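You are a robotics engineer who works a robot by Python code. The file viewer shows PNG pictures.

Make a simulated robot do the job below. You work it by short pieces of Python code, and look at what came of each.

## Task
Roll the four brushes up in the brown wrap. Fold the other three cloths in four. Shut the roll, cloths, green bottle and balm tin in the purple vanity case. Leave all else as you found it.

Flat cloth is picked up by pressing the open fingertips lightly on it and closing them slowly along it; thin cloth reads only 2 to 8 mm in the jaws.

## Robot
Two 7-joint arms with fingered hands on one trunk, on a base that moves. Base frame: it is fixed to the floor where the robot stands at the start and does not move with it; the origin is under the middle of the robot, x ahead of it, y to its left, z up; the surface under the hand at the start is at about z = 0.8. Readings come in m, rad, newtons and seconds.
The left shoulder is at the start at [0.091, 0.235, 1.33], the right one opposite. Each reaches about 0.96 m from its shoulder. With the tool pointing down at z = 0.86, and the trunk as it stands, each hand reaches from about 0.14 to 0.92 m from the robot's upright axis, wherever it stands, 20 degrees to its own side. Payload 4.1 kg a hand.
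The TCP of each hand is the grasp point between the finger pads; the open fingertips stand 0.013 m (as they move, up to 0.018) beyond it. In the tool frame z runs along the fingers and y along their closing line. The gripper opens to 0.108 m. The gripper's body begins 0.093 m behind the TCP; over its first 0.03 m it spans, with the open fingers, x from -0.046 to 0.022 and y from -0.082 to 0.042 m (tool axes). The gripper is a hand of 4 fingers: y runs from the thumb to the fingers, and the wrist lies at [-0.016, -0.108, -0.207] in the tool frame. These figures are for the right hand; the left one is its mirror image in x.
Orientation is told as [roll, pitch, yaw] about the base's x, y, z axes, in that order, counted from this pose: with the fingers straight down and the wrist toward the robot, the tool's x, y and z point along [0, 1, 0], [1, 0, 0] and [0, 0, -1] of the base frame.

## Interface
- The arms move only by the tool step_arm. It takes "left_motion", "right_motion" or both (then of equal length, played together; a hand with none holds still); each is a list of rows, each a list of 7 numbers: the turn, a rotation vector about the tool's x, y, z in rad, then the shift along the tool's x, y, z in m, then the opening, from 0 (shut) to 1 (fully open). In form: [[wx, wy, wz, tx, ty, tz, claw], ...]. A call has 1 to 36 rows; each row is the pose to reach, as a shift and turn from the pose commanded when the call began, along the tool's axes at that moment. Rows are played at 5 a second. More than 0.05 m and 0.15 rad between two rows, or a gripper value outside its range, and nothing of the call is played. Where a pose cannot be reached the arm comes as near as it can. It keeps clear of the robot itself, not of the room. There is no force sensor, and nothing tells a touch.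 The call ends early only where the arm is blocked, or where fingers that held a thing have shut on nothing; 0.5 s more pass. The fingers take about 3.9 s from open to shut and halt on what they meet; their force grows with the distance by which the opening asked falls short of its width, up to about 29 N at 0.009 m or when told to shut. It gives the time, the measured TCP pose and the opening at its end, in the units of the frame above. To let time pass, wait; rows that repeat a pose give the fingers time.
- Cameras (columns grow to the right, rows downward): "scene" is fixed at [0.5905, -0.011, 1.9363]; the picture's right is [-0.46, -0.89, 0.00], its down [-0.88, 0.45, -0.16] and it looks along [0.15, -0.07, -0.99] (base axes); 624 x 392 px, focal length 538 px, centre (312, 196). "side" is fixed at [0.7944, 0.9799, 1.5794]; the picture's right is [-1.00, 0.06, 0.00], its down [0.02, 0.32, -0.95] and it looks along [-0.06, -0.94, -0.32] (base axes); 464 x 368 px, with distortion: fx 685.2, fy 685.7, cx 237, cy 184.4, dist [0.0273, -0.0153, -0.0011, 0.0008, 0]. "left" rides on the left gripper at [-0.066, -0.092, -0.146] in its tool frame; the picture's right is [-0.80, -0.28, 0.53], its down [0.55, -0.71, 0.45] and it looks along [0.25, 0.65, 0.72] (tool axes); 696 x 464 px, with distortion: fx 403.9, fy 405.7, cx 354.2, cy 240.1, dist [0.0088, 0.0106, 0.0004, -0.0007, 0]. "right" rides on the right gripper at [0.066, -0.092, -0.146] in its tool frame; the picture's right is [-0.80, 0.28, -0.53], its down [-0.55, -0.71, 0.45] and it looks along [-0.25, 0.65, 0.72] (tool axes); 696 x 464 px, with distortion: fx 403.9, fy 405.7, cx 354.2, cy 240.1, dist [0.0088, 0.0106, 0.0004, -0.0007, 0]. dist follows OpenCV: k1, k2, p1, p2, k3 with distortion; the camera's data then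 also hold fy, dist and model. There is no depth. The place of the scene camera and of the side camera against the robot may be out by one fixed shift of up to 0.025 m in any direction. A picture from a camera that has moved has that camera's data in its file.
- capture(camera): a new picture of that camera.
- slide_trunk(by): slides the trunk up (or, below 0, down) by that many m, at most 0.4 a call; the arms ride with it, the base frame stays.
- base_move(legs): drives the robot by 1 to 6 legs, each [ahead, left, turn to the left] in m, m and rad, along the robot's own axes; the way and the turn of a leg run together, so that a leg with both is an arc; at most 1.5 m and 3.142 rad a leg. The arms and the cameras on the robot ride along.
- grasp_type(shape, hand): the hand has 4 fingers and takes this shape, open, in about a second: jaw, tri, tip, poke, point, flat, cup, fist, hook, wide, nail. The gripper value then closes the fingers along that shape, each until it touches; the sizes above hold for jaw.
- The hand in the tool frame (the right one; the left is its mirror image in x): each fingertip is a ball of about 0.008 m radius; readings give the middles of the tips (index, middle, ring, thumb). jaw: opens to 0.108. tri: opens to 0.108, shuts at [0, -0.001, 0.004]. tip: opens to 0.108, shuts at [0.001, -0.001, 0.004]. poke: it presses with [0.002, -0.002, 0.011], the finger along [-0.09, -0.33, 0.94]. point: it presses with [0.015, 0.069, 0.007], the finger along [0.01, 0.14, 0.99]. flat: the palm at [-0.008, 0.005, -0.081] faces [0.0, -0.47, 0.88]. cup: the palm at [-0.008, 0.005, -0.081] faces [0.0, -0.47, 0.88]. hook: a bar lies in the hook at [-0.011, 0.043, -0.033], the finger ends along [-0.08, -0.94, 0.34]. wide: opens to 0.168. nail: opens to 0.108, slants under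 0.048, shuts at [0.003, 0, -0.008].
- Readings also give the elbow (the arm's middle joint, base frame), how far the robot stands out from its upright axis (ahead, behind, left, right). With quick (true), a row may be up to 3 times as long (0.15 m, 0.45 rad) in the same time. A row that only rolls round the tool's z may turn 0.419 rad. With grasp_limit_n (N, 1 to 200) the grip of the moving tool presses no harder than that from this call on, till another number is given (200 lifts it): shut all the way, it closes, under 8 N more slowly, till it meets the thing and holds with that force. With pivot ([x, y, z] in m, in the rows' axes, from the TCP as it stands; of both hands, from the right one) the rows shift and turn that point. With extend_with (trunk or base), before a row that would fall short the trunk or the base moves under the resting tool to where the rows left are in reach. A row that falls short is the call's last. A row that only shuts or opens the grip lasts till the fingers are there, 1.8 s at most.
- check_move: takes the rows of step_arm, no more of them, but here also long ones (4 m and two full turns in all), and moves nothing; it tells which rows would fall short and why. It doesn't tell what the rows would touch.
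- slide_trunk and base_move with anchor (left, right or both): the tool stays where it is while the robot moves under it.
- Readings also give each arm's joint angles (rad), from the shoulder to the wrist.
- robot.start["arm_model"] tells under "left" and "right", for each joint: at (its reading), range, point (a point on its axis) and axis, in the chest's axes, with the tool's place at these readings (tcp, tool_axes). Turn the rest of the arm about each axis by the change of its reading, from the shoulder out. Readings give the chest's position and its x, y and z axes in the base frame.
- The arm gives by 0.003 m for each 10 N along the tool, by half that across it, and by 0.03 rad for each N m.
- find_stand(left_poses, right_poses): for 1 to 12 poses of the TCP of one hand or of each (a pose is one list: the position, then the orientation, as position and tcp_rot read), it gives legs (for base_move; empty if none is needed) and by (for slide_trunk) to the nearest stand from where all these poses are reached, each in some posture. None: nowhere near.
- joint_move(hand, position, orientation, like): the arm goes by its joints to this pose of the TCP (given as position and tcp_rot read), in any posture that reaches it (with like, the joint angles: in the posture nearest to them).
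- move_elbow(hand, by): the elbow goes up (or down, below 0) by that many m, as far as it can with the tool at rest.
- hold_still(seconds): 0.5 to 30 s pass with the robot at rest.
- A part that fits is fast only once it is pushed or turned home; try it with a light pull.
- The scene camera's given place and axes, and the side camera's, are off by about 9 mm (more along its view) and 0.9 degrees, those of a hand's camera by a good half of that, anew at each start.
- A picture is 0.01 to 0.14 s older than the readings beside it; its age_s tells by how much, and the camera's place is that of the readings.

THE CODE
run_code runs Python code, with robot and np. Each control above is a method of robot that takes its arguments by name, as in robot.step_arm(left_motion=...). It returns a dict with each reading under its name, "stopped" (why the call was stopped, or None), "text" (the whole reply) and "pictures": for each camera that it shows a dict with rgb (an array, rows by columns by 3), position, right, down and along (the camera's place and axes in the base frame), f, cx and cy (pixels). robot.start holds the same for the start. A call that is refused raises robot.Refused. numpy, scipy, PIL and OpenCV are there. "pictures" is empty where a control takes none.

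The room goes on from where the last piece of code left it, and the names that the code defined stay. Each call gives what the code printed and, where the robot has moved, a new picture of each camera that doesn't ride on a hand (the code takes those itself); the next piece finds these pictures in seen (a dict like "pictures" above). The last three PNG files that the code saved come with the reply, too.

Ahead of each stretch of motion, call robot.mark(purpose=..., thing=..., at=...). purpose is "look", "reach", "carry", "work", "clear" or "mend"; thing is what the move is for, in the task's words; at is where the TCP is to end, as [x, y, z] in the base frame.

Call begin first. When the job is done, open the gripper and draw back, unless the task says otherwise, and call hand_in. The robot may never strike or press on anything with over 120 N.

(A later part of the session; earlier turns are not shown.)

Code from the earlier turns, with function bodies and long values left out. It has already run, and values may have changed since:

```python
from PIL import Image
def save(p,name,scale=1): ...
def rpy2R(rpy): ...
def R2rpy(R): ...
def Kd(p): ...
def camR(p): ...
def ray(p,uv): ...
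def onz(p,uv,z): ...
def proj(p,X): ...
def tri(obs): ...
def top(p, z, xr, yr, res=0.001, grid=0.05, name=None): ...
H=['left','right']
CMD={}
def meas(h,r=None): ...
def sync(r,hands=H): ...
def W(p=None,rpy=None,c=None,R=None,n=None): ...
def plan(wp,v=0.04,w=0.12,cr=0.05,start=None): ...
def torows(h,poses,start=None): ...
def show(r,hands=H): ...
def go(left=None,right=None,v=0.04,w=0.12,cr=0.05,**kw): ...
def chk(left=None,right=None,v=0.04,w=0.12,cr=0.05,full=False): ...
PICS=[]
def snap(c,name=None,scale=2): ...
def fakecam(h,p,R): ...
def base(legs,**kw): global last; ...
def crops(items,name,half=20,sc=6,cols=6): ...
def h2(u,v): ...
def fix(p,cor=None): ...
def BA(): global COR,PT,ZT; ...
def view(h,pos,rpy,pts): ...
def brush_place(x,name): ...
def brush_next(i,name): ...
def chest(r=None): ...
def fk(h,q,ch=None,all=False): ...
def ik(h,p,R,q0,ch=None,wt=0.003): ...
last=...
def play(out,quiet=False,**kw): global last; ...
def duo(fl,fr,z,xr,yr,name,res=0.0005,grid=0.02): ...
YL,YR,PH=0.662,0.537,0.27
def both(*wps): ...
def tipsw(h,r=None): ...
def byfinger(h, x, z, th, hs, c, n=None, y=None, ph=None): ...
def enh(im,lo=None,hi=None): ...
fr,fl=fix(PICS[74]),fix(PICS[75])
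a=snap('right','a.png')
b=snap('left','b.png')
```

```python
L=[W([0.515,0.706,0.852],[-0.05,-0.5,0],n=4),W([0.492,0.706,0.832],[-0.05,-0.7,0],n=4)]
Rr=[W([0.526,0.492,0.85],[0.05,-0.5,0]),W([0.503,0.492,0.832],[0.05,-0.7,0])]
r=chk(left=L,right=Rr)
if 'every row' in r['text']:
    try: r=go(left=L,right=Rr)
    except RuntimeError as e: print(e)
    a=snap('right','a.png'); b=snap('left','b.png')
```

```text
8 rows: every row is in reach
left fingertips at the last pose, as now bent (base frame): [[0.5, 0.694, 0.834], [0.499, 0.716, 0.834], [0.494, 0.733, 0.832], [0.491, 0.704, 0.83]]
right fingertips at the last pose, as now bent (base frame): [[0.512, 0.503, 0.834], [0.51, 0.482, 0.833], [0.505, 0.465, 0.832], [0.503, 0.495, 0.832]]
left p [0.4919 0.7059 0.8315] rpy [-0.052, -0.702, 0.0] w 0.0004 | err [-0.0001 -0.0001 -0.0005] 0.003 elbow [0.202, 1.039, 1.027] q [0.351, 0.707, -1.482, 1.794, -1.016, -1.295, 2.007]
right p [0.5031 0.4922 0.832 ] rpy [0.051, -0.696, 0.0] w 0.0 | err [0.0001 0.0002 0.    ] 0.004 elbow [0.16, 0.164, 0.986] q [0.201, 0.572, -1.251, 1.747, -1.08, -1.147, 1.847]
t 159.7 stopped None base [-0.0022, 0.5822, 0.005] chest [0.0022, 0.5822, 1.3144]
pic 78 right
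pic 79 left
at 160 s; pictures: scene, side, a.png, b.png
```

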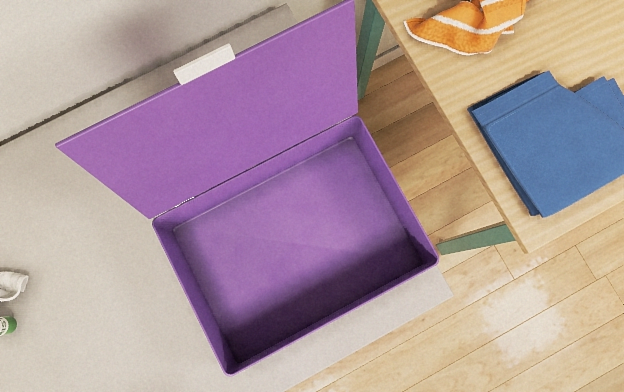

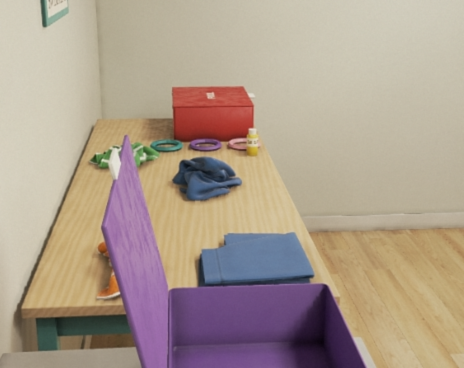

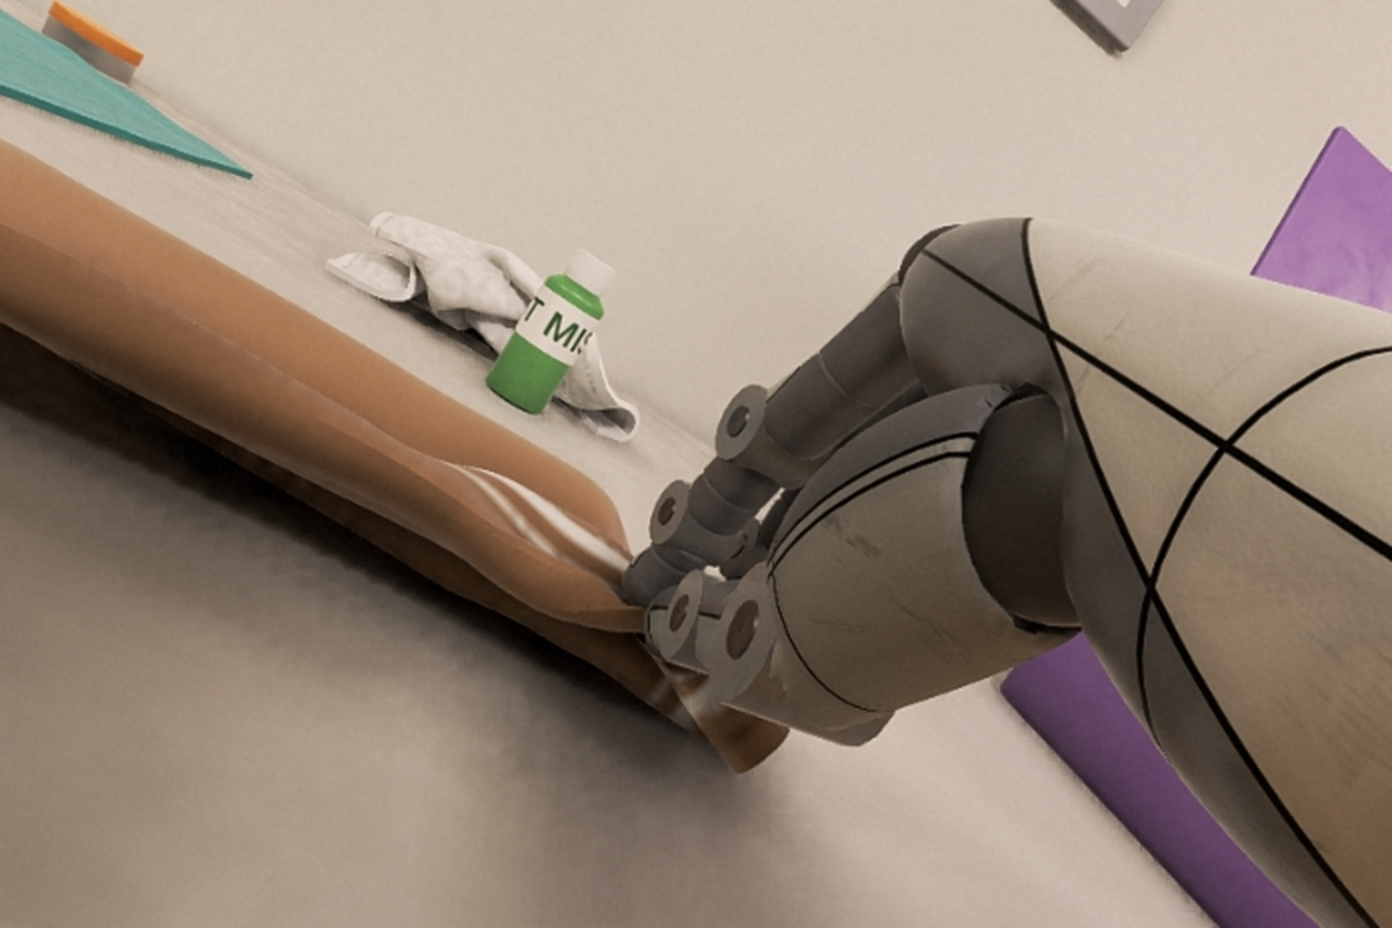

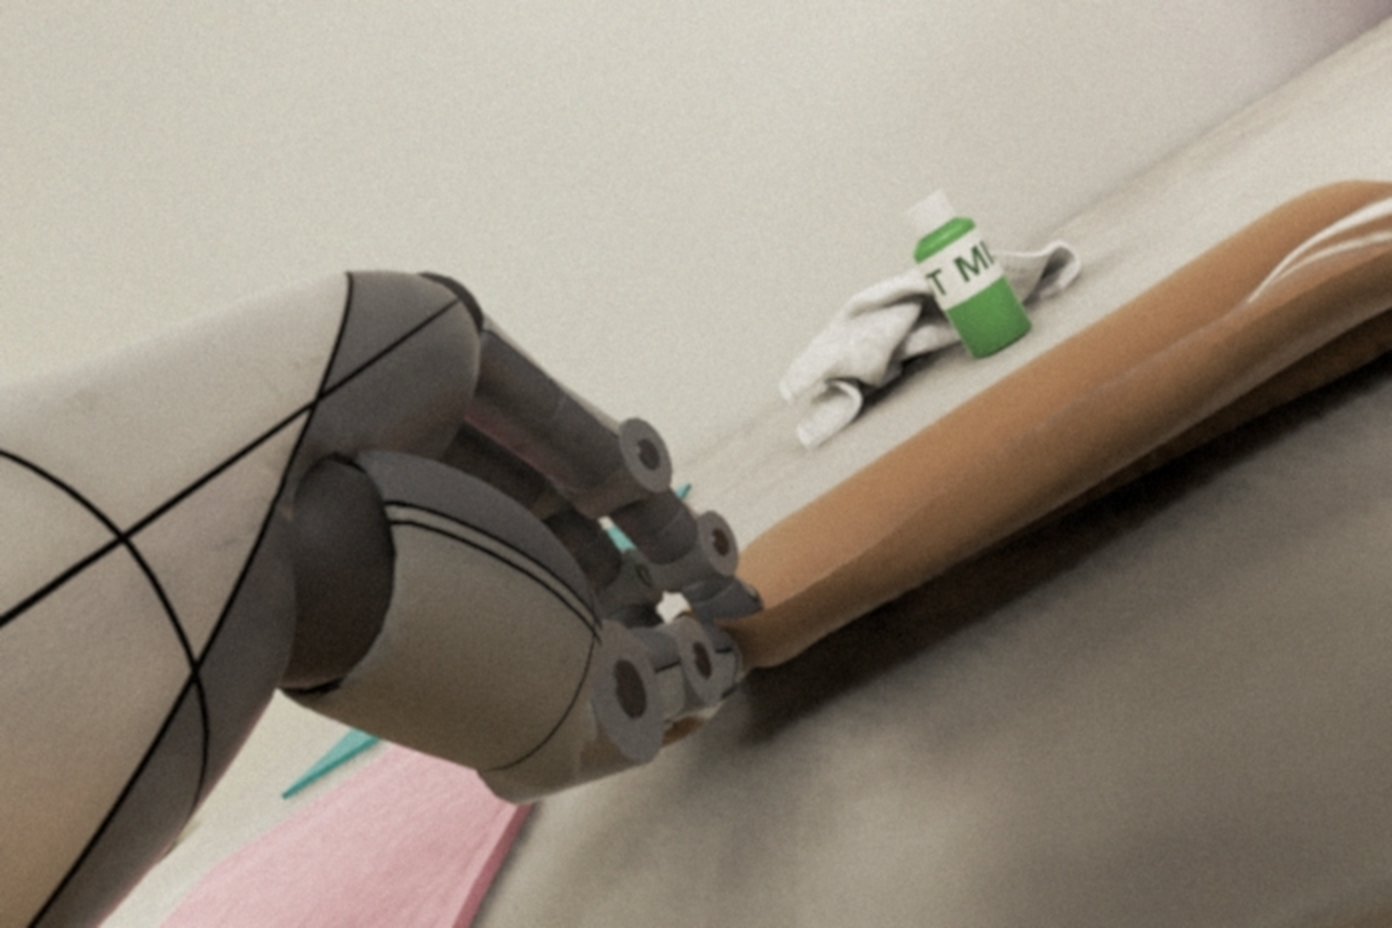

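```python
robot.mark(purpose='clear',thing='far edge of the brown wrap',at=[0.47,0.50,0.89])
L=[W([0.484,0.706,0.829],c=0.2),W([0.452,0.706,0.838],c=0.26,n=3),W([0.46,0.695,0.885],[-0.15,-0.35,0],c=0.3),W([0.49,0.68,0.90],[-0.22,-0.15,0],c=0.3)]
Rr=[W([0.495,0.492,0.829],c=0.2),W([0.462,0.492,0.838],c=0.26),W([0.465,0.50,0.885],[0.15,-0.35,0],c=0.3),W([0.49,0.52,0.90],[0.22,-0.15,0],c=0.3)]
r=chk(left=L,right=Rr)
if 'every row' in r['text']:
    r=go(left=L,right=Rr)
    a=snap('right','a.png'); b=snap('left','b.png')
    duo(fix(b),fix(a),0.815,(0.44,0.64),(0.42,0.78),'c.png',res=0.0004)
```

```text
14 rows: every row is in reach
left fingertips at the last pose, as now bent (base frame): [[0.498, 0.668, 0.9], [0.497, 0.689, 0.896], [0.492, 0.707, 0.894], [0.488, 0.678, 0.899]]
right fingertips at the last pose, as now bent (base frame): [[0.498, 0.532, 0.899], [0.497, 0.511, 0.895], [0.492, 0.494, 0.895], [0.49, 0.523, 0.9]]
left p [0.4901 0.6805 0.9004] rpy [-0.222, -0.147, 0.002] w 0.0319 | err [0.0001 0.0005 0.0004] 0.004 elbow [0.261, 1.066, 1.085] q [0.534, 0.824, -1.346, 2.239, -0.134, -1.29, 1.709]
right p [0.4897 0.5203 0.9003] rpy [0.218, -0.148, 0.0] w 0.0327 | err [-0.0003  0.0003  0.0003] 0.003 elbow [0.217, 0.158, 1.01] q [0.346, 0.604, -1.121, 2.201, -0.171, -1.365, 1.429]
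t 163.4 stopped None base [-0.0023, 0.5822, 0.005] chest [0.0032, 0.5824, 1.3146]
pic 80 right
pic 81 left
at 163 s; pictures: scene, side, a.png, b.png, c.png
```

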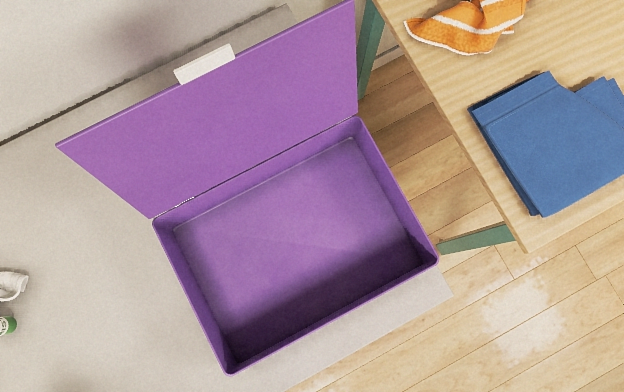

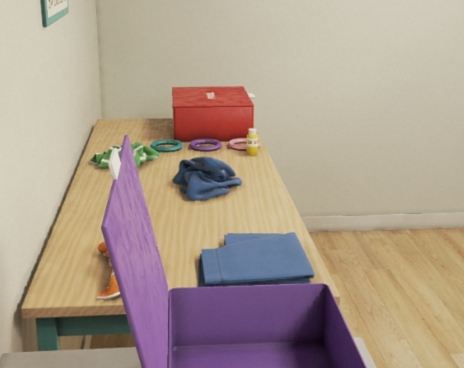

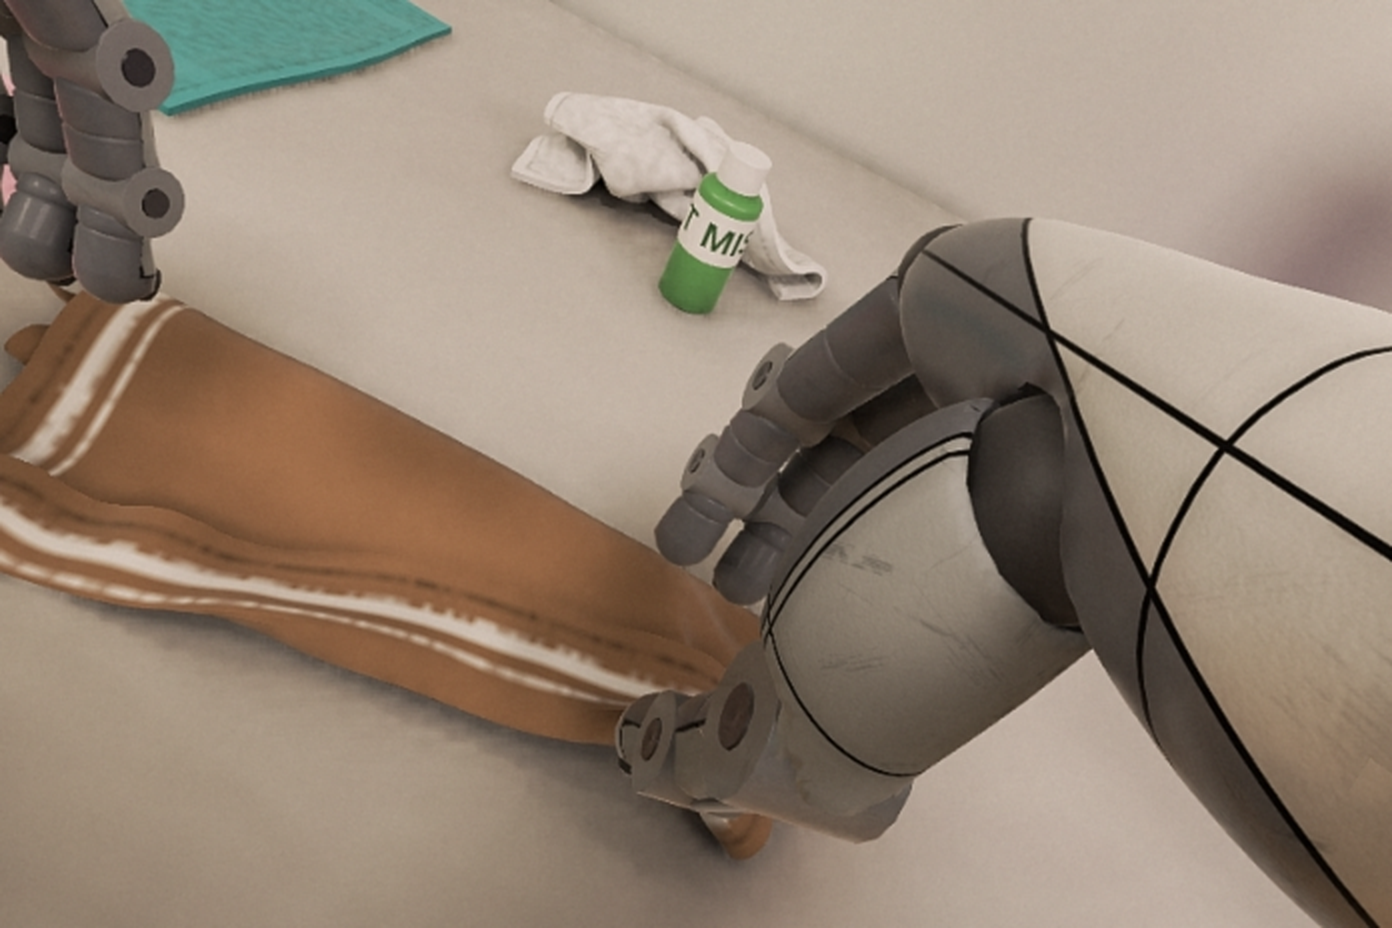

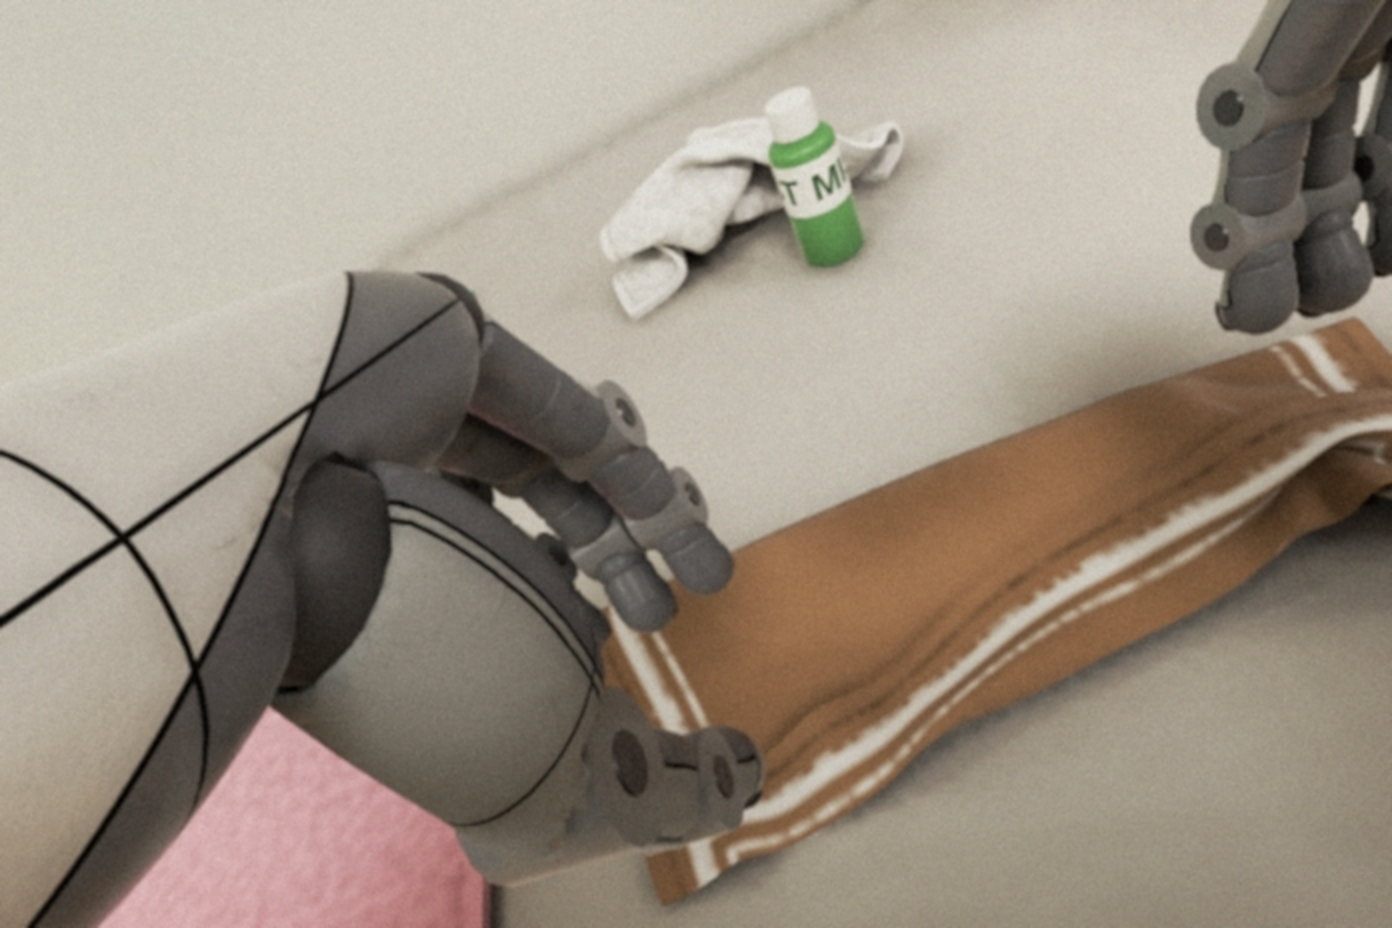

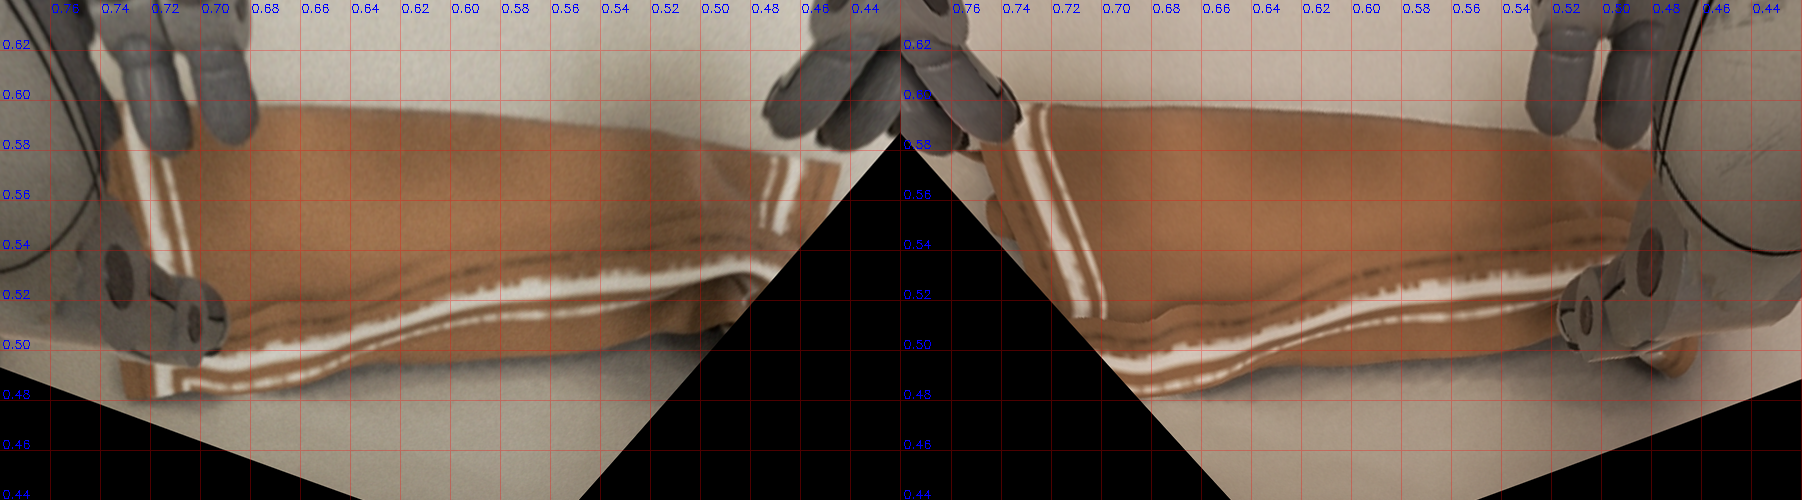

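```python
pl=snap('left','l.png'); pr=snap('right','r.png')
fl,fr=fix(pl),fix(pr)
duo(fl,fr,0.815,(0.44,0.70),(0.42,0.78),'d.png',res=0.0005,grid=0.02)
```

```text
pic 82 left
pic 83 right
at 163 s; pictures: l.png, r.png, d.png
```

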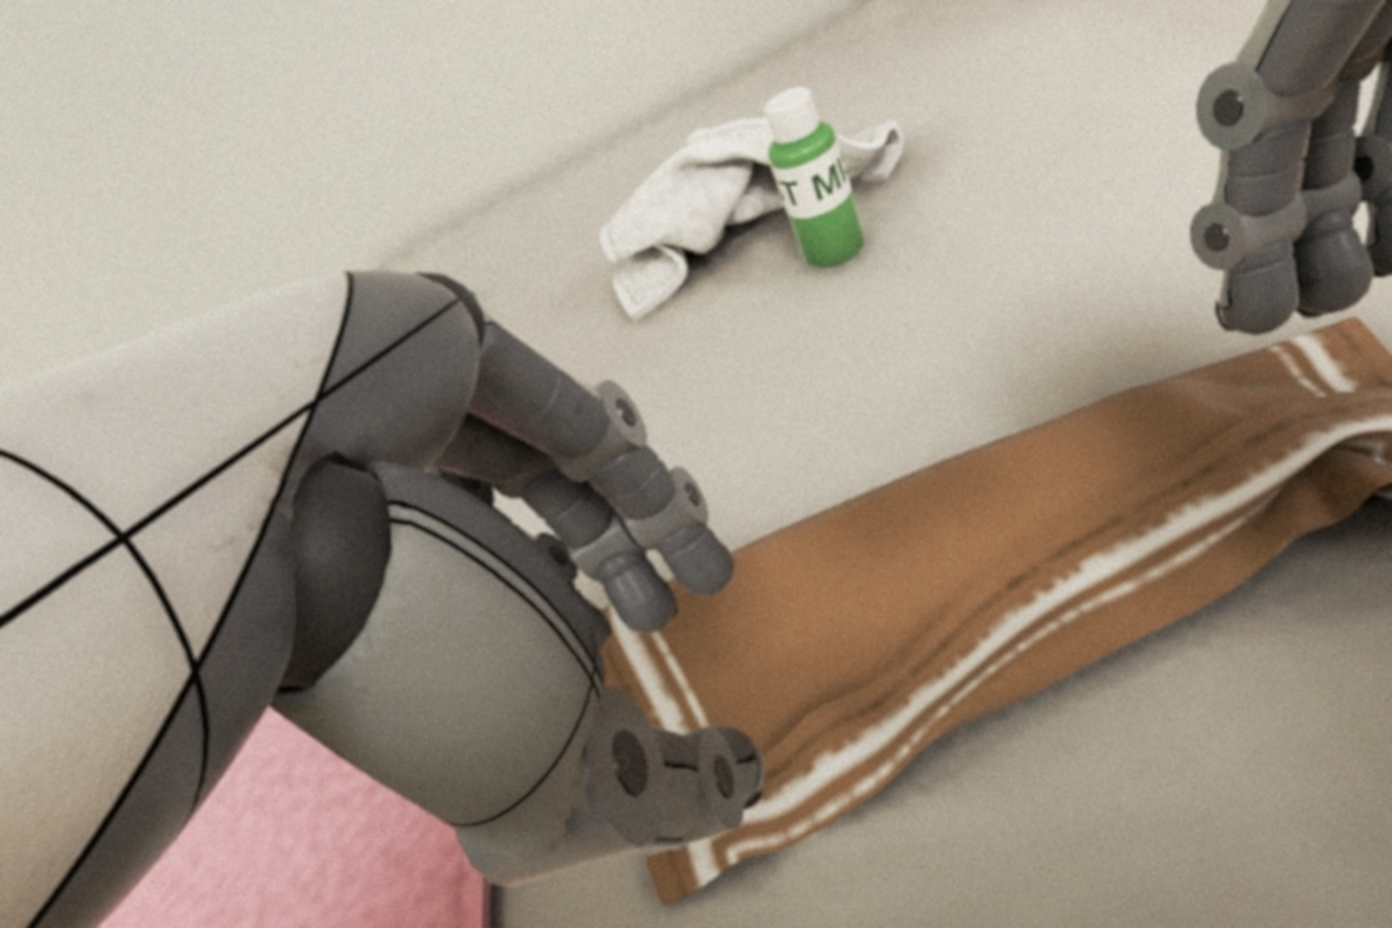

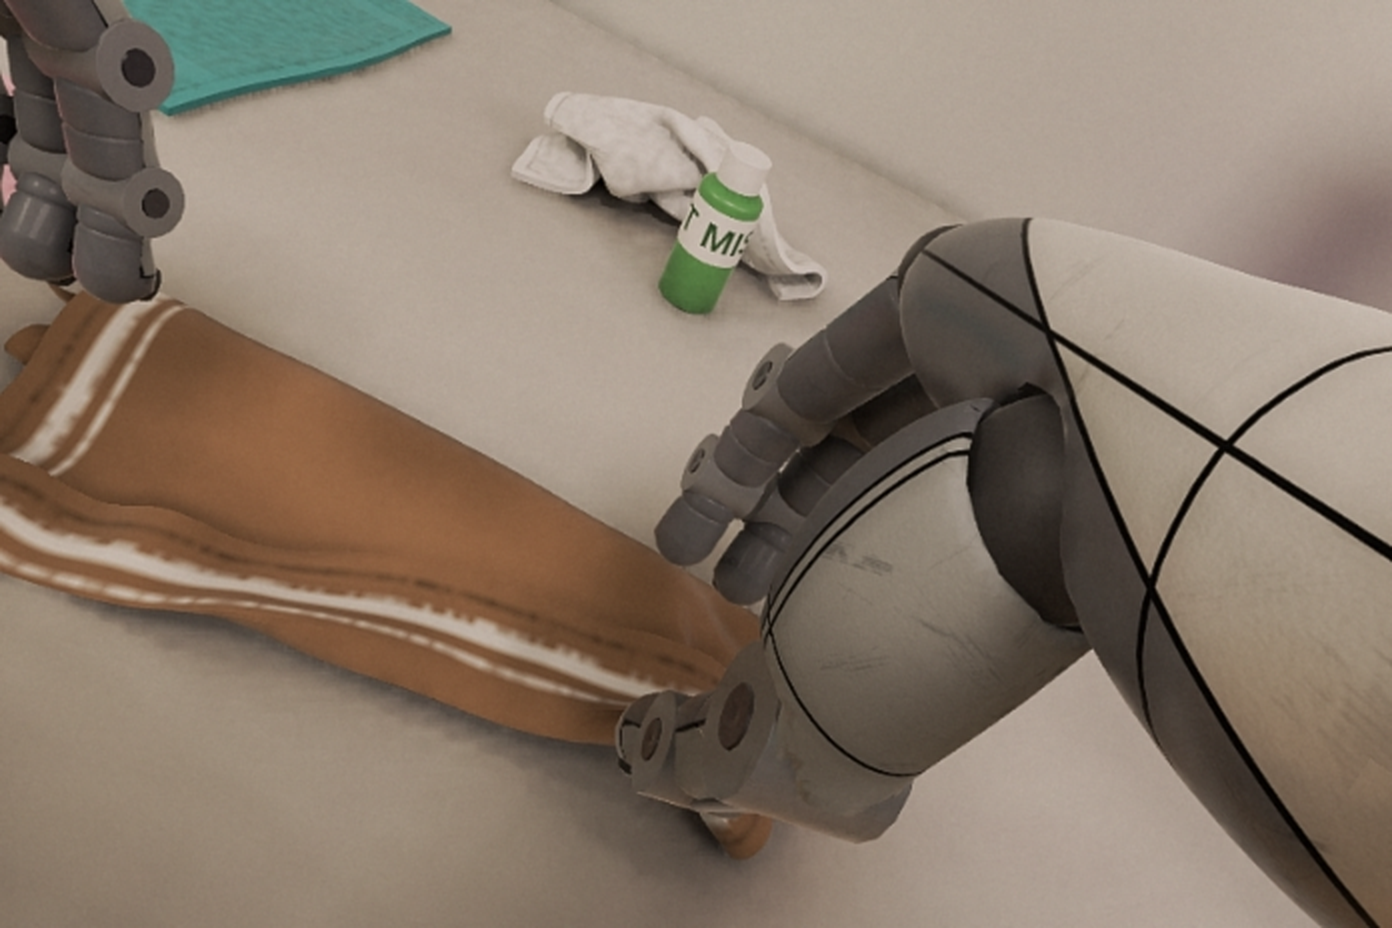

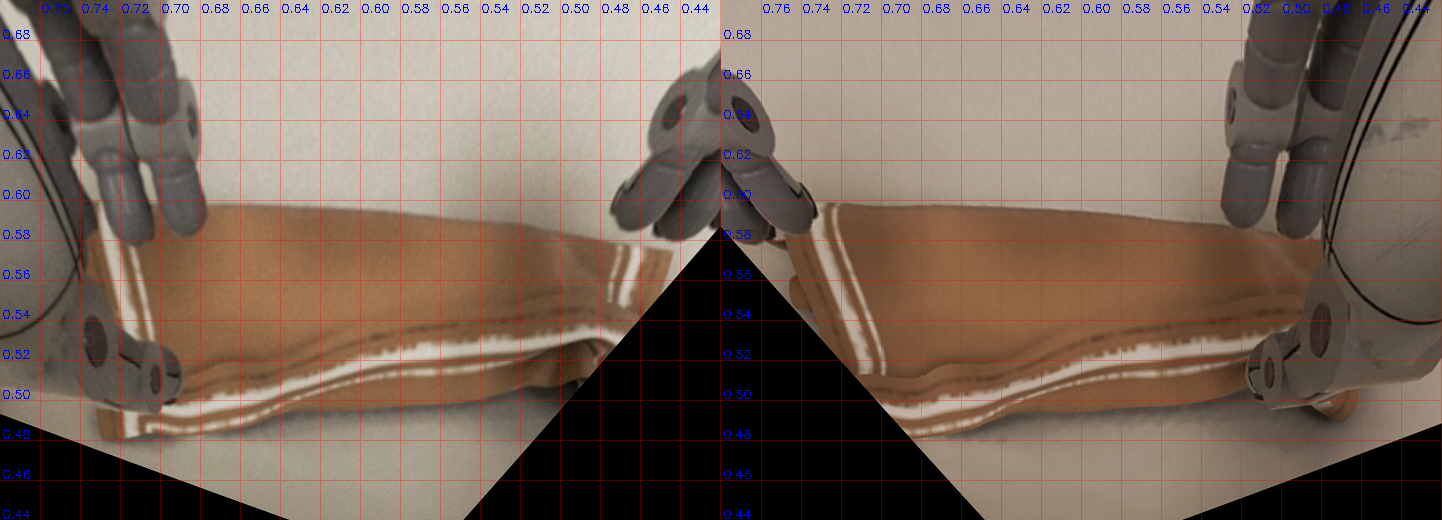

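```python
from scipy.ndimage import uniform_filter, gaussian_filter
def sweep(fa,fb,xr,yr,zs,res=0.0005,win=25,hp=6):
    S=[]
    for z in zs:
        ims=[]
        for f in (fa,fb):
            g=top(f,z,xr,yr,res=res,grid=0).astype(float).mean(2)
            g=np.log(g+5); g=gaussian_filter(g,1.0)-gaussian_filter(g,hp); ims.append(g)
        a,b=ims
        S.append(uniform_filter(a*b,win)/np.sqrt(uniform_filter(a*a,win)*uniform_filter(b*b,win)+1e-12))
    return np.array(S)
zs=np.arange(0.798,0.845,0.001)
xr=(0.46,0.62);yr=(0.46,0.76)
S=sweep(fl,fr,xr,yr,zs,win=41)
for y in np.arange(0.51,0.73,0.02):
    row=[]
    for x in (0.49,0.50,0.51,0.52,0.53,0.54,0.55):
        s=S[:,int((xr[1]-x)/0.0005),int((yr[1]-y)/0.0005)]
        row.append('%.3f(%.2f)'%(zs[s.argmax()],s.max()))
    print('%.2f'%y,' '.join(row))
def enh(im):
    g=im.astype(float).mean(2); lo,hi=np.percentile(g[g>20],[3,70]); return (np.clip((g-lo)/(hi-lo),0,1)*255).astype(np.uint8)
Image.fromarray(np.vstack([enh(top(f,0.815,(0.46,0.62),(0.43,0.78),res=0.0003,grid=0.02)) for f in (fl,fr)])).save('e.png')
ims=[]
for i in range(70,82):
    p=PICS[i]; print(i,p['cam'],np.round(p['tcp'][0],3) if 'tcp' in p else None)
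    ims.append(top(fix(p),0.815,(0.46,0.70),(0.43,0.78),res=0.001,grid=0.05))
Image.fromarray(np.vstack([np.hstack(ims[i:i+4]) for i in (0,4,8)])).save('hist.png')
```

```text
0.51 0.816(0.13) 0.840(0.14) 0.841(0.25) 0.843(0.39) 0.835(0.70) 0.832(0.81) 0.818(0.59)
0.53 0.813(0.62) 0.802(0.90) 0.803(0.91) 0.810(0.96) 0.814(0.91) 0.798(0.85) 0.813(0.75)
0.55 0.810(0.76) 0.798(0.86) 0.813(0.91) 0.808(0.96) 0.807(0.95) 0.804(0.88) 0.844(0.85)
0.57 0.808(0.87) 0.798(0.87) 0.798(0.91) 0.798(0.94) 0.816(0.91) 0.814(0.85) 0.807(0.88)
0.59 0.805(0.84) 0.798(0.82) 0.806(0.92) 0.802(0.95) 0.801(0.89) 0.815(0.85) 0.804(0.77)
0.61 0.804(0.78) 0.810(0.80) 0.806(0.94) 0.806(0.95) 0.807(0.92) 0.810(0.87) 0.803(0.52)
0.63 0.802(0.88) 0.807(0.89) 0.805(0.91) 0.804(0.94) 0.804(0.87) 0.805(0.78) 0.801(0.40)
0.65 0.801(0.93) 0.804(0.93) 0.804(0.92) 0.801(0.88) 0.798(0.87) 0.798(0.79) 0.837(0.20)
0.67 0.798(0.93) 0.798(0.95) 0.808(0.88) 0.807(0.88) 0.807(0.85) 0.798(0.78) 0.822(0.28)
0.69 0.798(0.28) 0.798(0.46) 0.800(0.69) 0.803(0.47) 0.813(0.46) 0.815(0.72) 0.824(0.48)
0.71 0.807(0.17) 0.835(0.29) 0.813(0.16) 0.813(0.08) 0.813(0.37) 0.815(0.76) 0.820(0.80)
70 right [0.683 0.494 0.83 ]
71 right [0.663 0.495 0.812]
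72 right [0.66  0.494 0.838]
73 left [0.695 0.706 0.841]
74 right [0.635 0.494 0.858]
75 left [0.655 0.704 0.865]
76 right [0.56  0.493 0.857]
77 left [0.552 0.705 0.86 ]
78 right [0.503 0.492 0.832]
79 left [0.492 0.706 0.832]
80 right [0.49 0.52 0.9 ]
81 left [0.49 0.68 0.9 ]
at 163 s; pictures: e.png, hist.png
```

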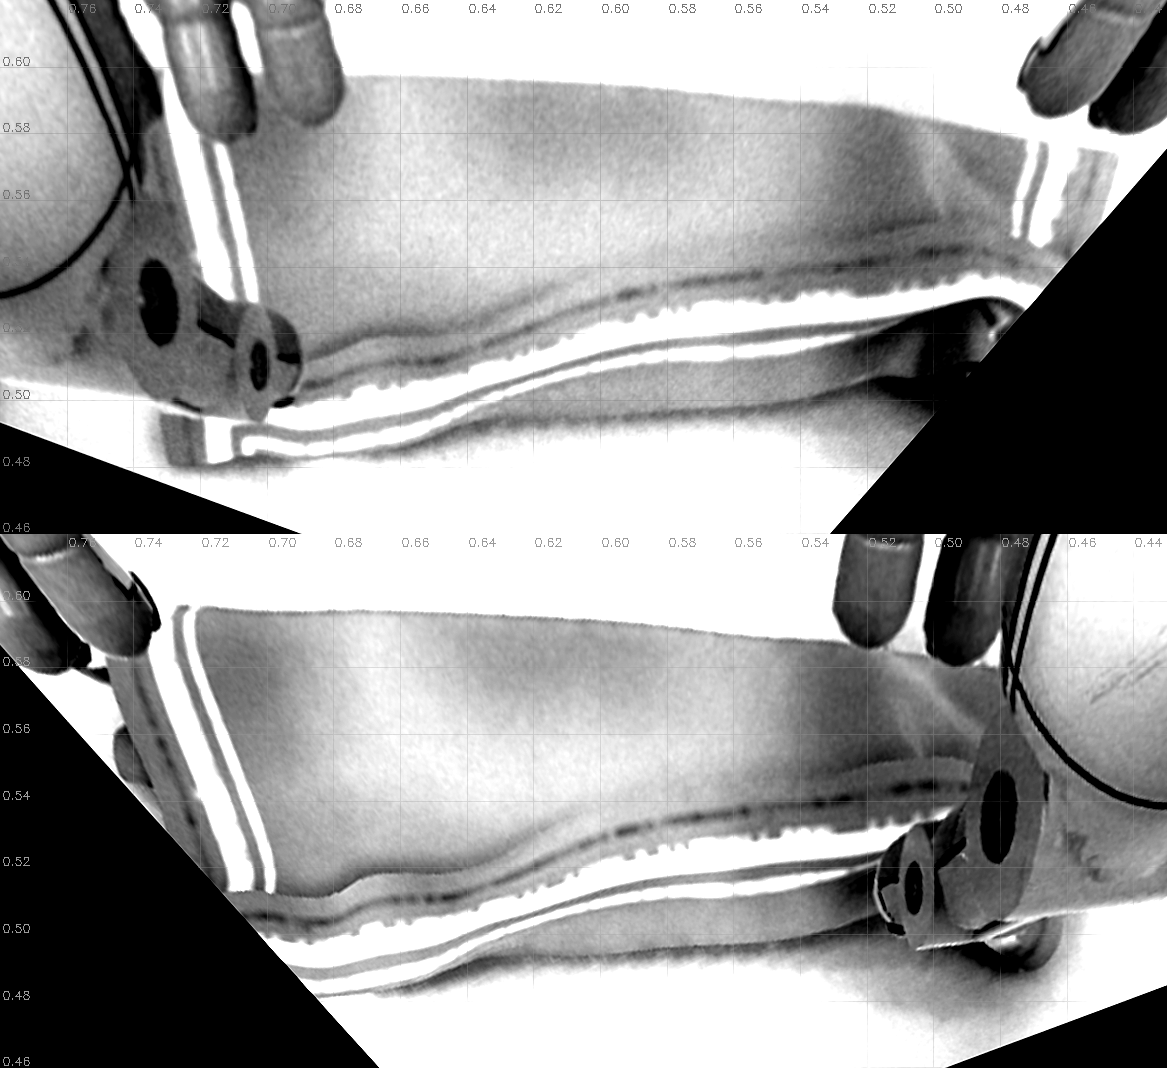

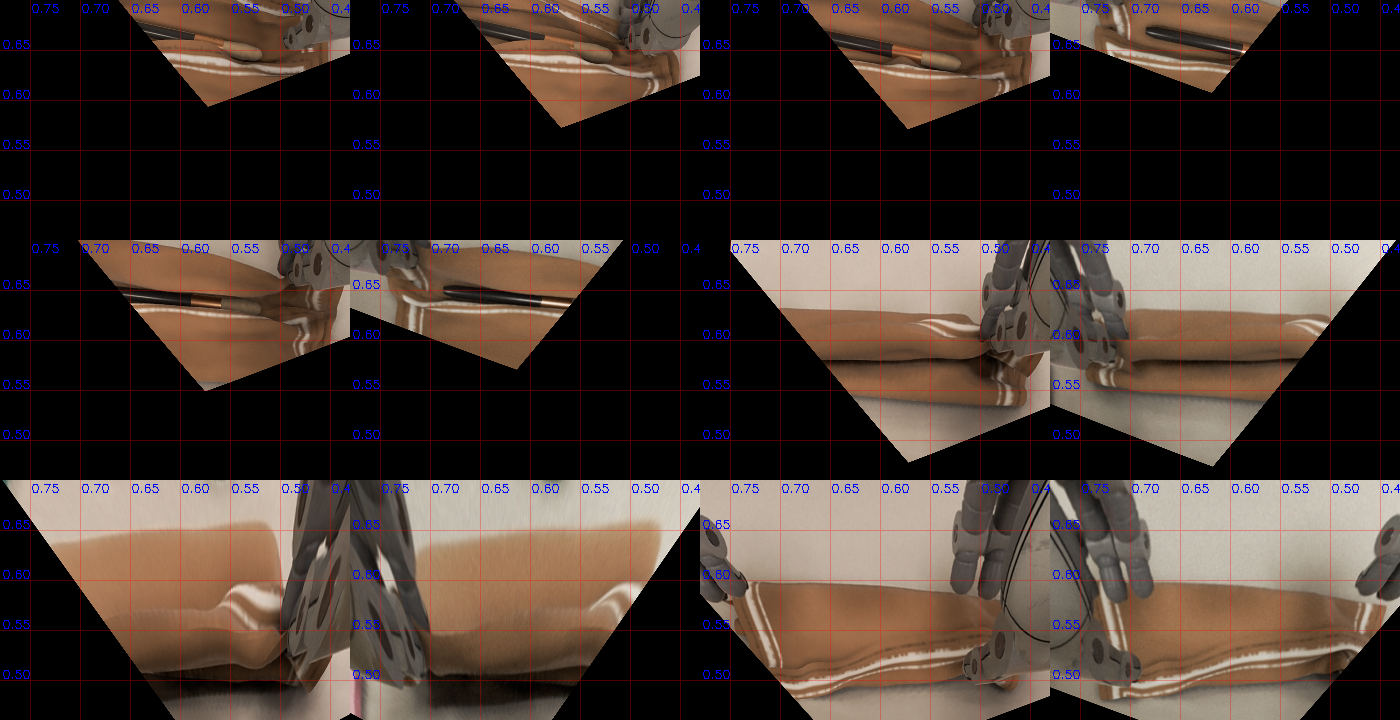

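```python
TIPS={h:np.array(last[h+'_fingertips']) for h in H}
def ft(h,x,z,th,n=None,y=None,ph=None,c=None):
    # pose with the lowest of the three finger tips at height z and the middle one at x
    sg=1 if h=='right' else -1
    R=rpy2R([sg*(PH if ph is None else ph),th,0]); t=TIPS[h]@R.T
    return W([x-t[1,0],(YR if h=='right' else YL) if y is None else y,z-t[:3,2].min()],R=R,c=c,n=n)
def tipsshow():
    for h in H: print(h,np.round(tipsw(h),4).tolist(),'dz',round(meas(h)[0][2]-CMD[h][0][2],4))
YL,YR=0.668,0.545
for h in H:
    q=ft(h,0.52,0.82,0.25); print(h,np.round(q['p']+TIPS[h]@q['R'].T,4).tolist())
L=[ft('left',0.522,0.845,0.25),ft('left',0.516,0.816,0.25,n=3)]
Rr=[ft('right',0.550,0.85,0.25),ft('right',0.545,0.826,0.25,n=3)]
L2=[ft('left',0.510,0.811,0.25,n=2),ft('left',0.497,0.8097,0.25,n=2),ft('left',0.445,0.8090,0.25,n=5)]
R2=[ft('right',0.525,0.823,0.25,n=2),ft('right',0.503,0.8105,0.25,n=2),ft('right',0.447,0.8090,0.25,n=5)]
chk(left=L+L2,right=Rr+R2)
robot.mark(purpose='reach',thing='hem of the brown wrap',at=[0.52,0.545,0.835])
go(left=L,right=Rr,quiet=True); tipsshow()
pl=snap('left','l.png'); pr=snap('right','r.png')
```

```text
left [[0.5226, 0.6584, 0.8253], [0.52, 0.6754, 0.8216], [0.5205, 0.6946, 0.82], [0.4742, 0.6688, 0.8359]]
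right [[0.5229, 0.5552, 0.8268], [0.52, 0.5363, 0.8222], [0.5215, 0.5198, 0.82], [0.4752, 0.543, 0.8361]]
17 rows: every row is in reach
left fingertips at the last pose, as now bent (base frame): [[0.447, 0.659, 0.815], [0.445, 0.676, 0.811], [0.446, 0.694, 0.809], [0.399, 0.669, 0.825]]
right fingertips at the last pose, as now bent (base frame): [[0.449, 0.555, 0.816], [0.447, 0.536, 0.811], [0.448, 0.519, 0.81], [0.402, 0.544, 0.826]]
left [[0.518, 0.6589, 0.8211], [0.5154, 0.6758, 0.8174], [0.5159, 0.6951, 0.8158], [0.4696, 0.6694, 0.8316]] dz -0.0002
right [[0.5501, 0.5555, 0.84], [0.5456, 0.5371, 0.8385], [0.5472, 0.519, 0.8338], [0.5023, 0.5431, 0.8486]] dz 0.0069
pic 84 left
pic 85 right
at 166 s; pictures: scene, side, l.png, r.png
```

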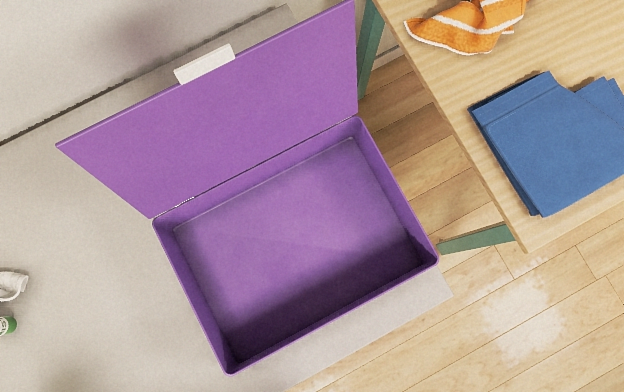

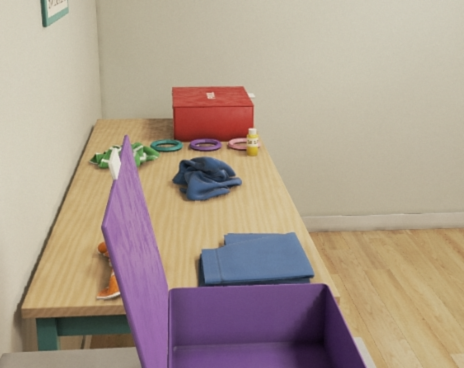

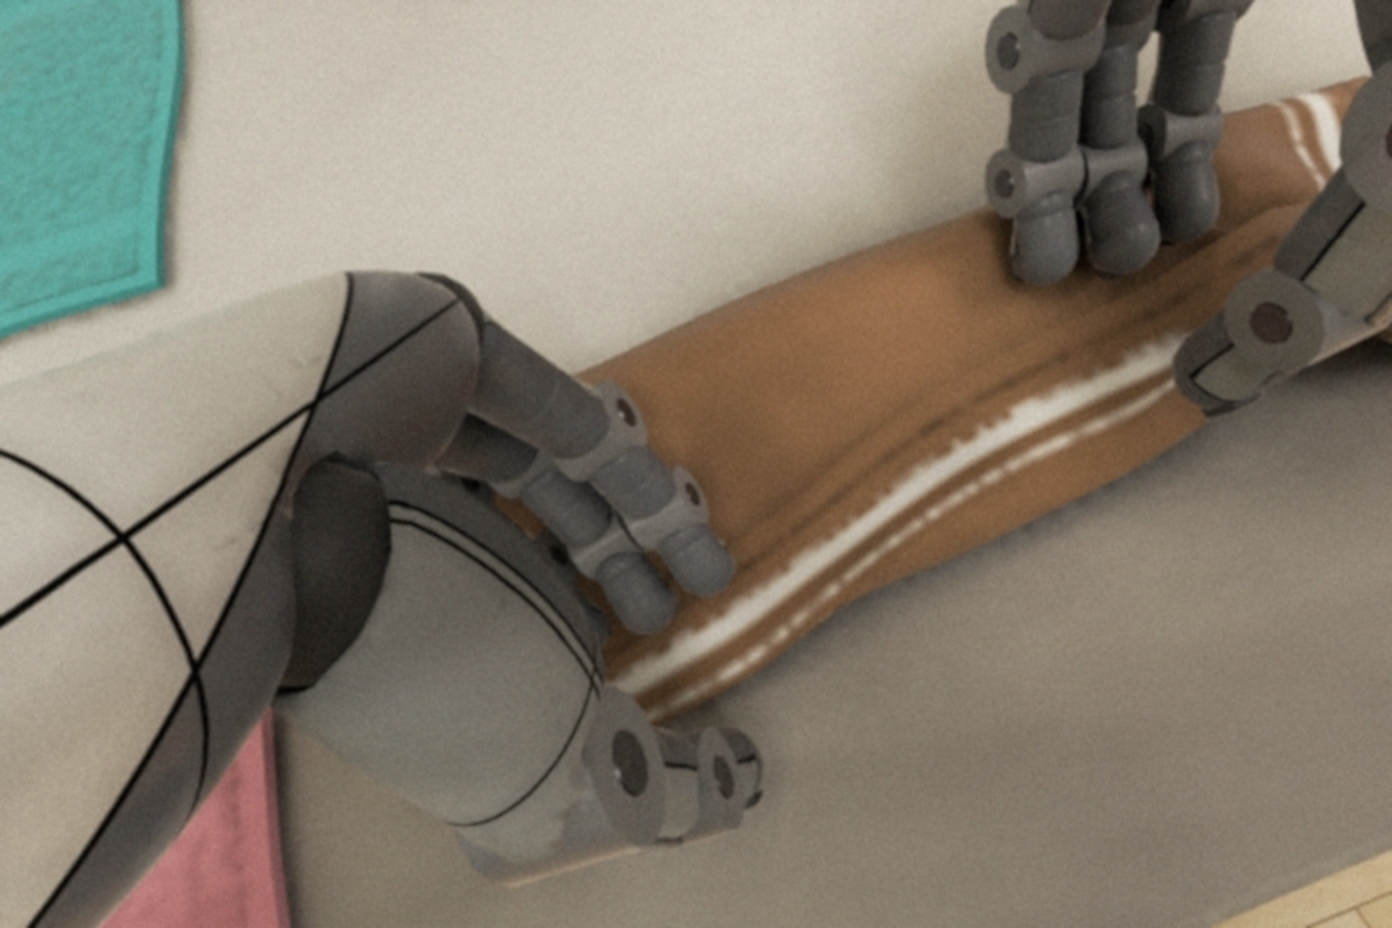

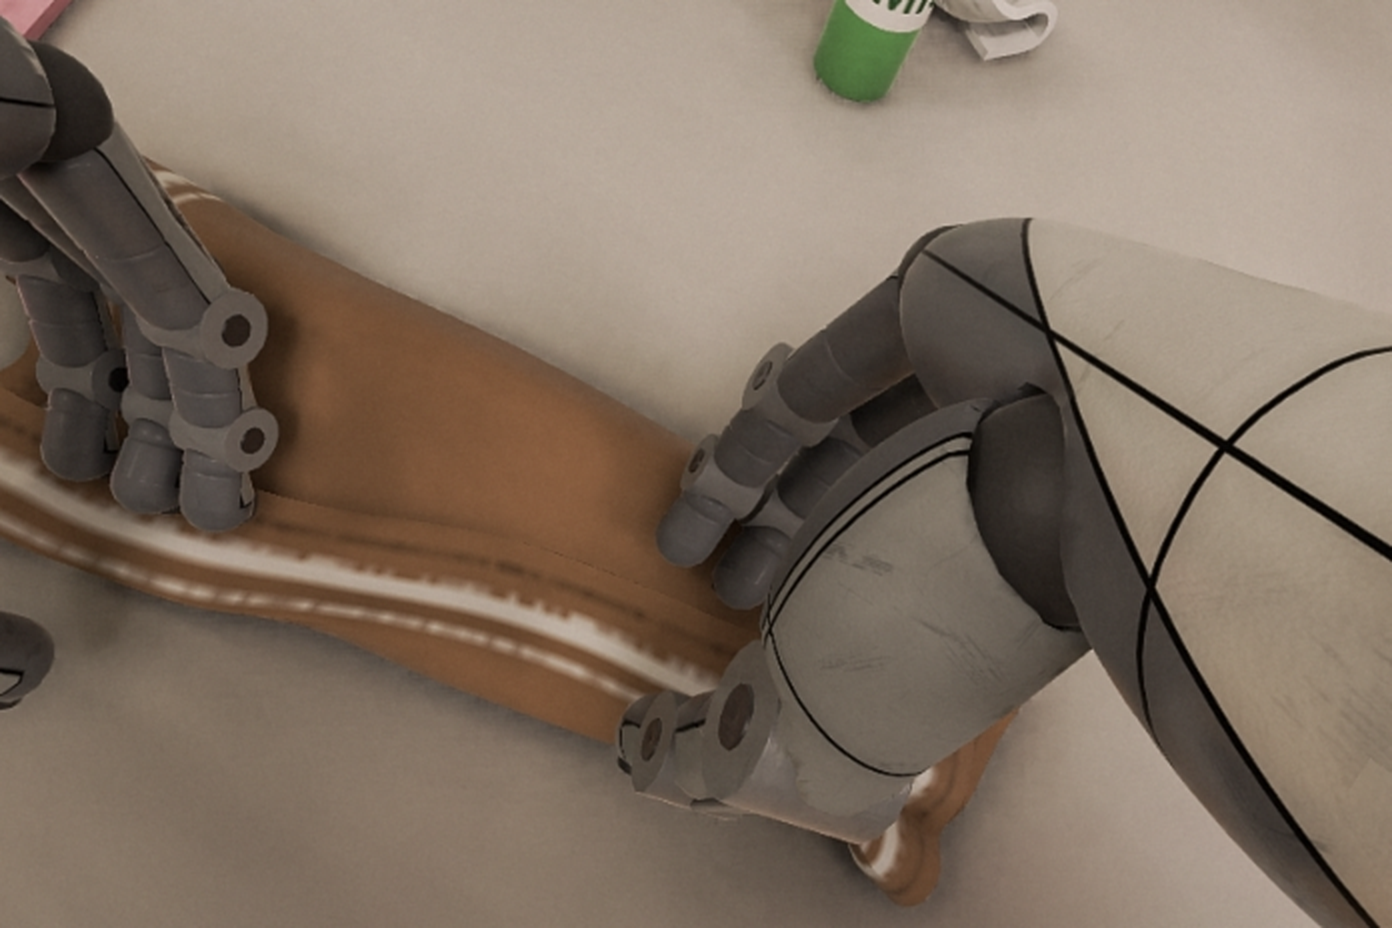

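```python
fl2,fr2=fix(pl),fix(pr)
Image.fromarray(np.vstack([np.hstack([top(f,z,(0.47,0.61),(0.48,0.72),res=0.0004,grid=0.02) for f in (fl2,fr2)]) for z in (0.808,0.816,0.824)])).save('e.png')
```

```text
at 166 s; pictures: e.png
```

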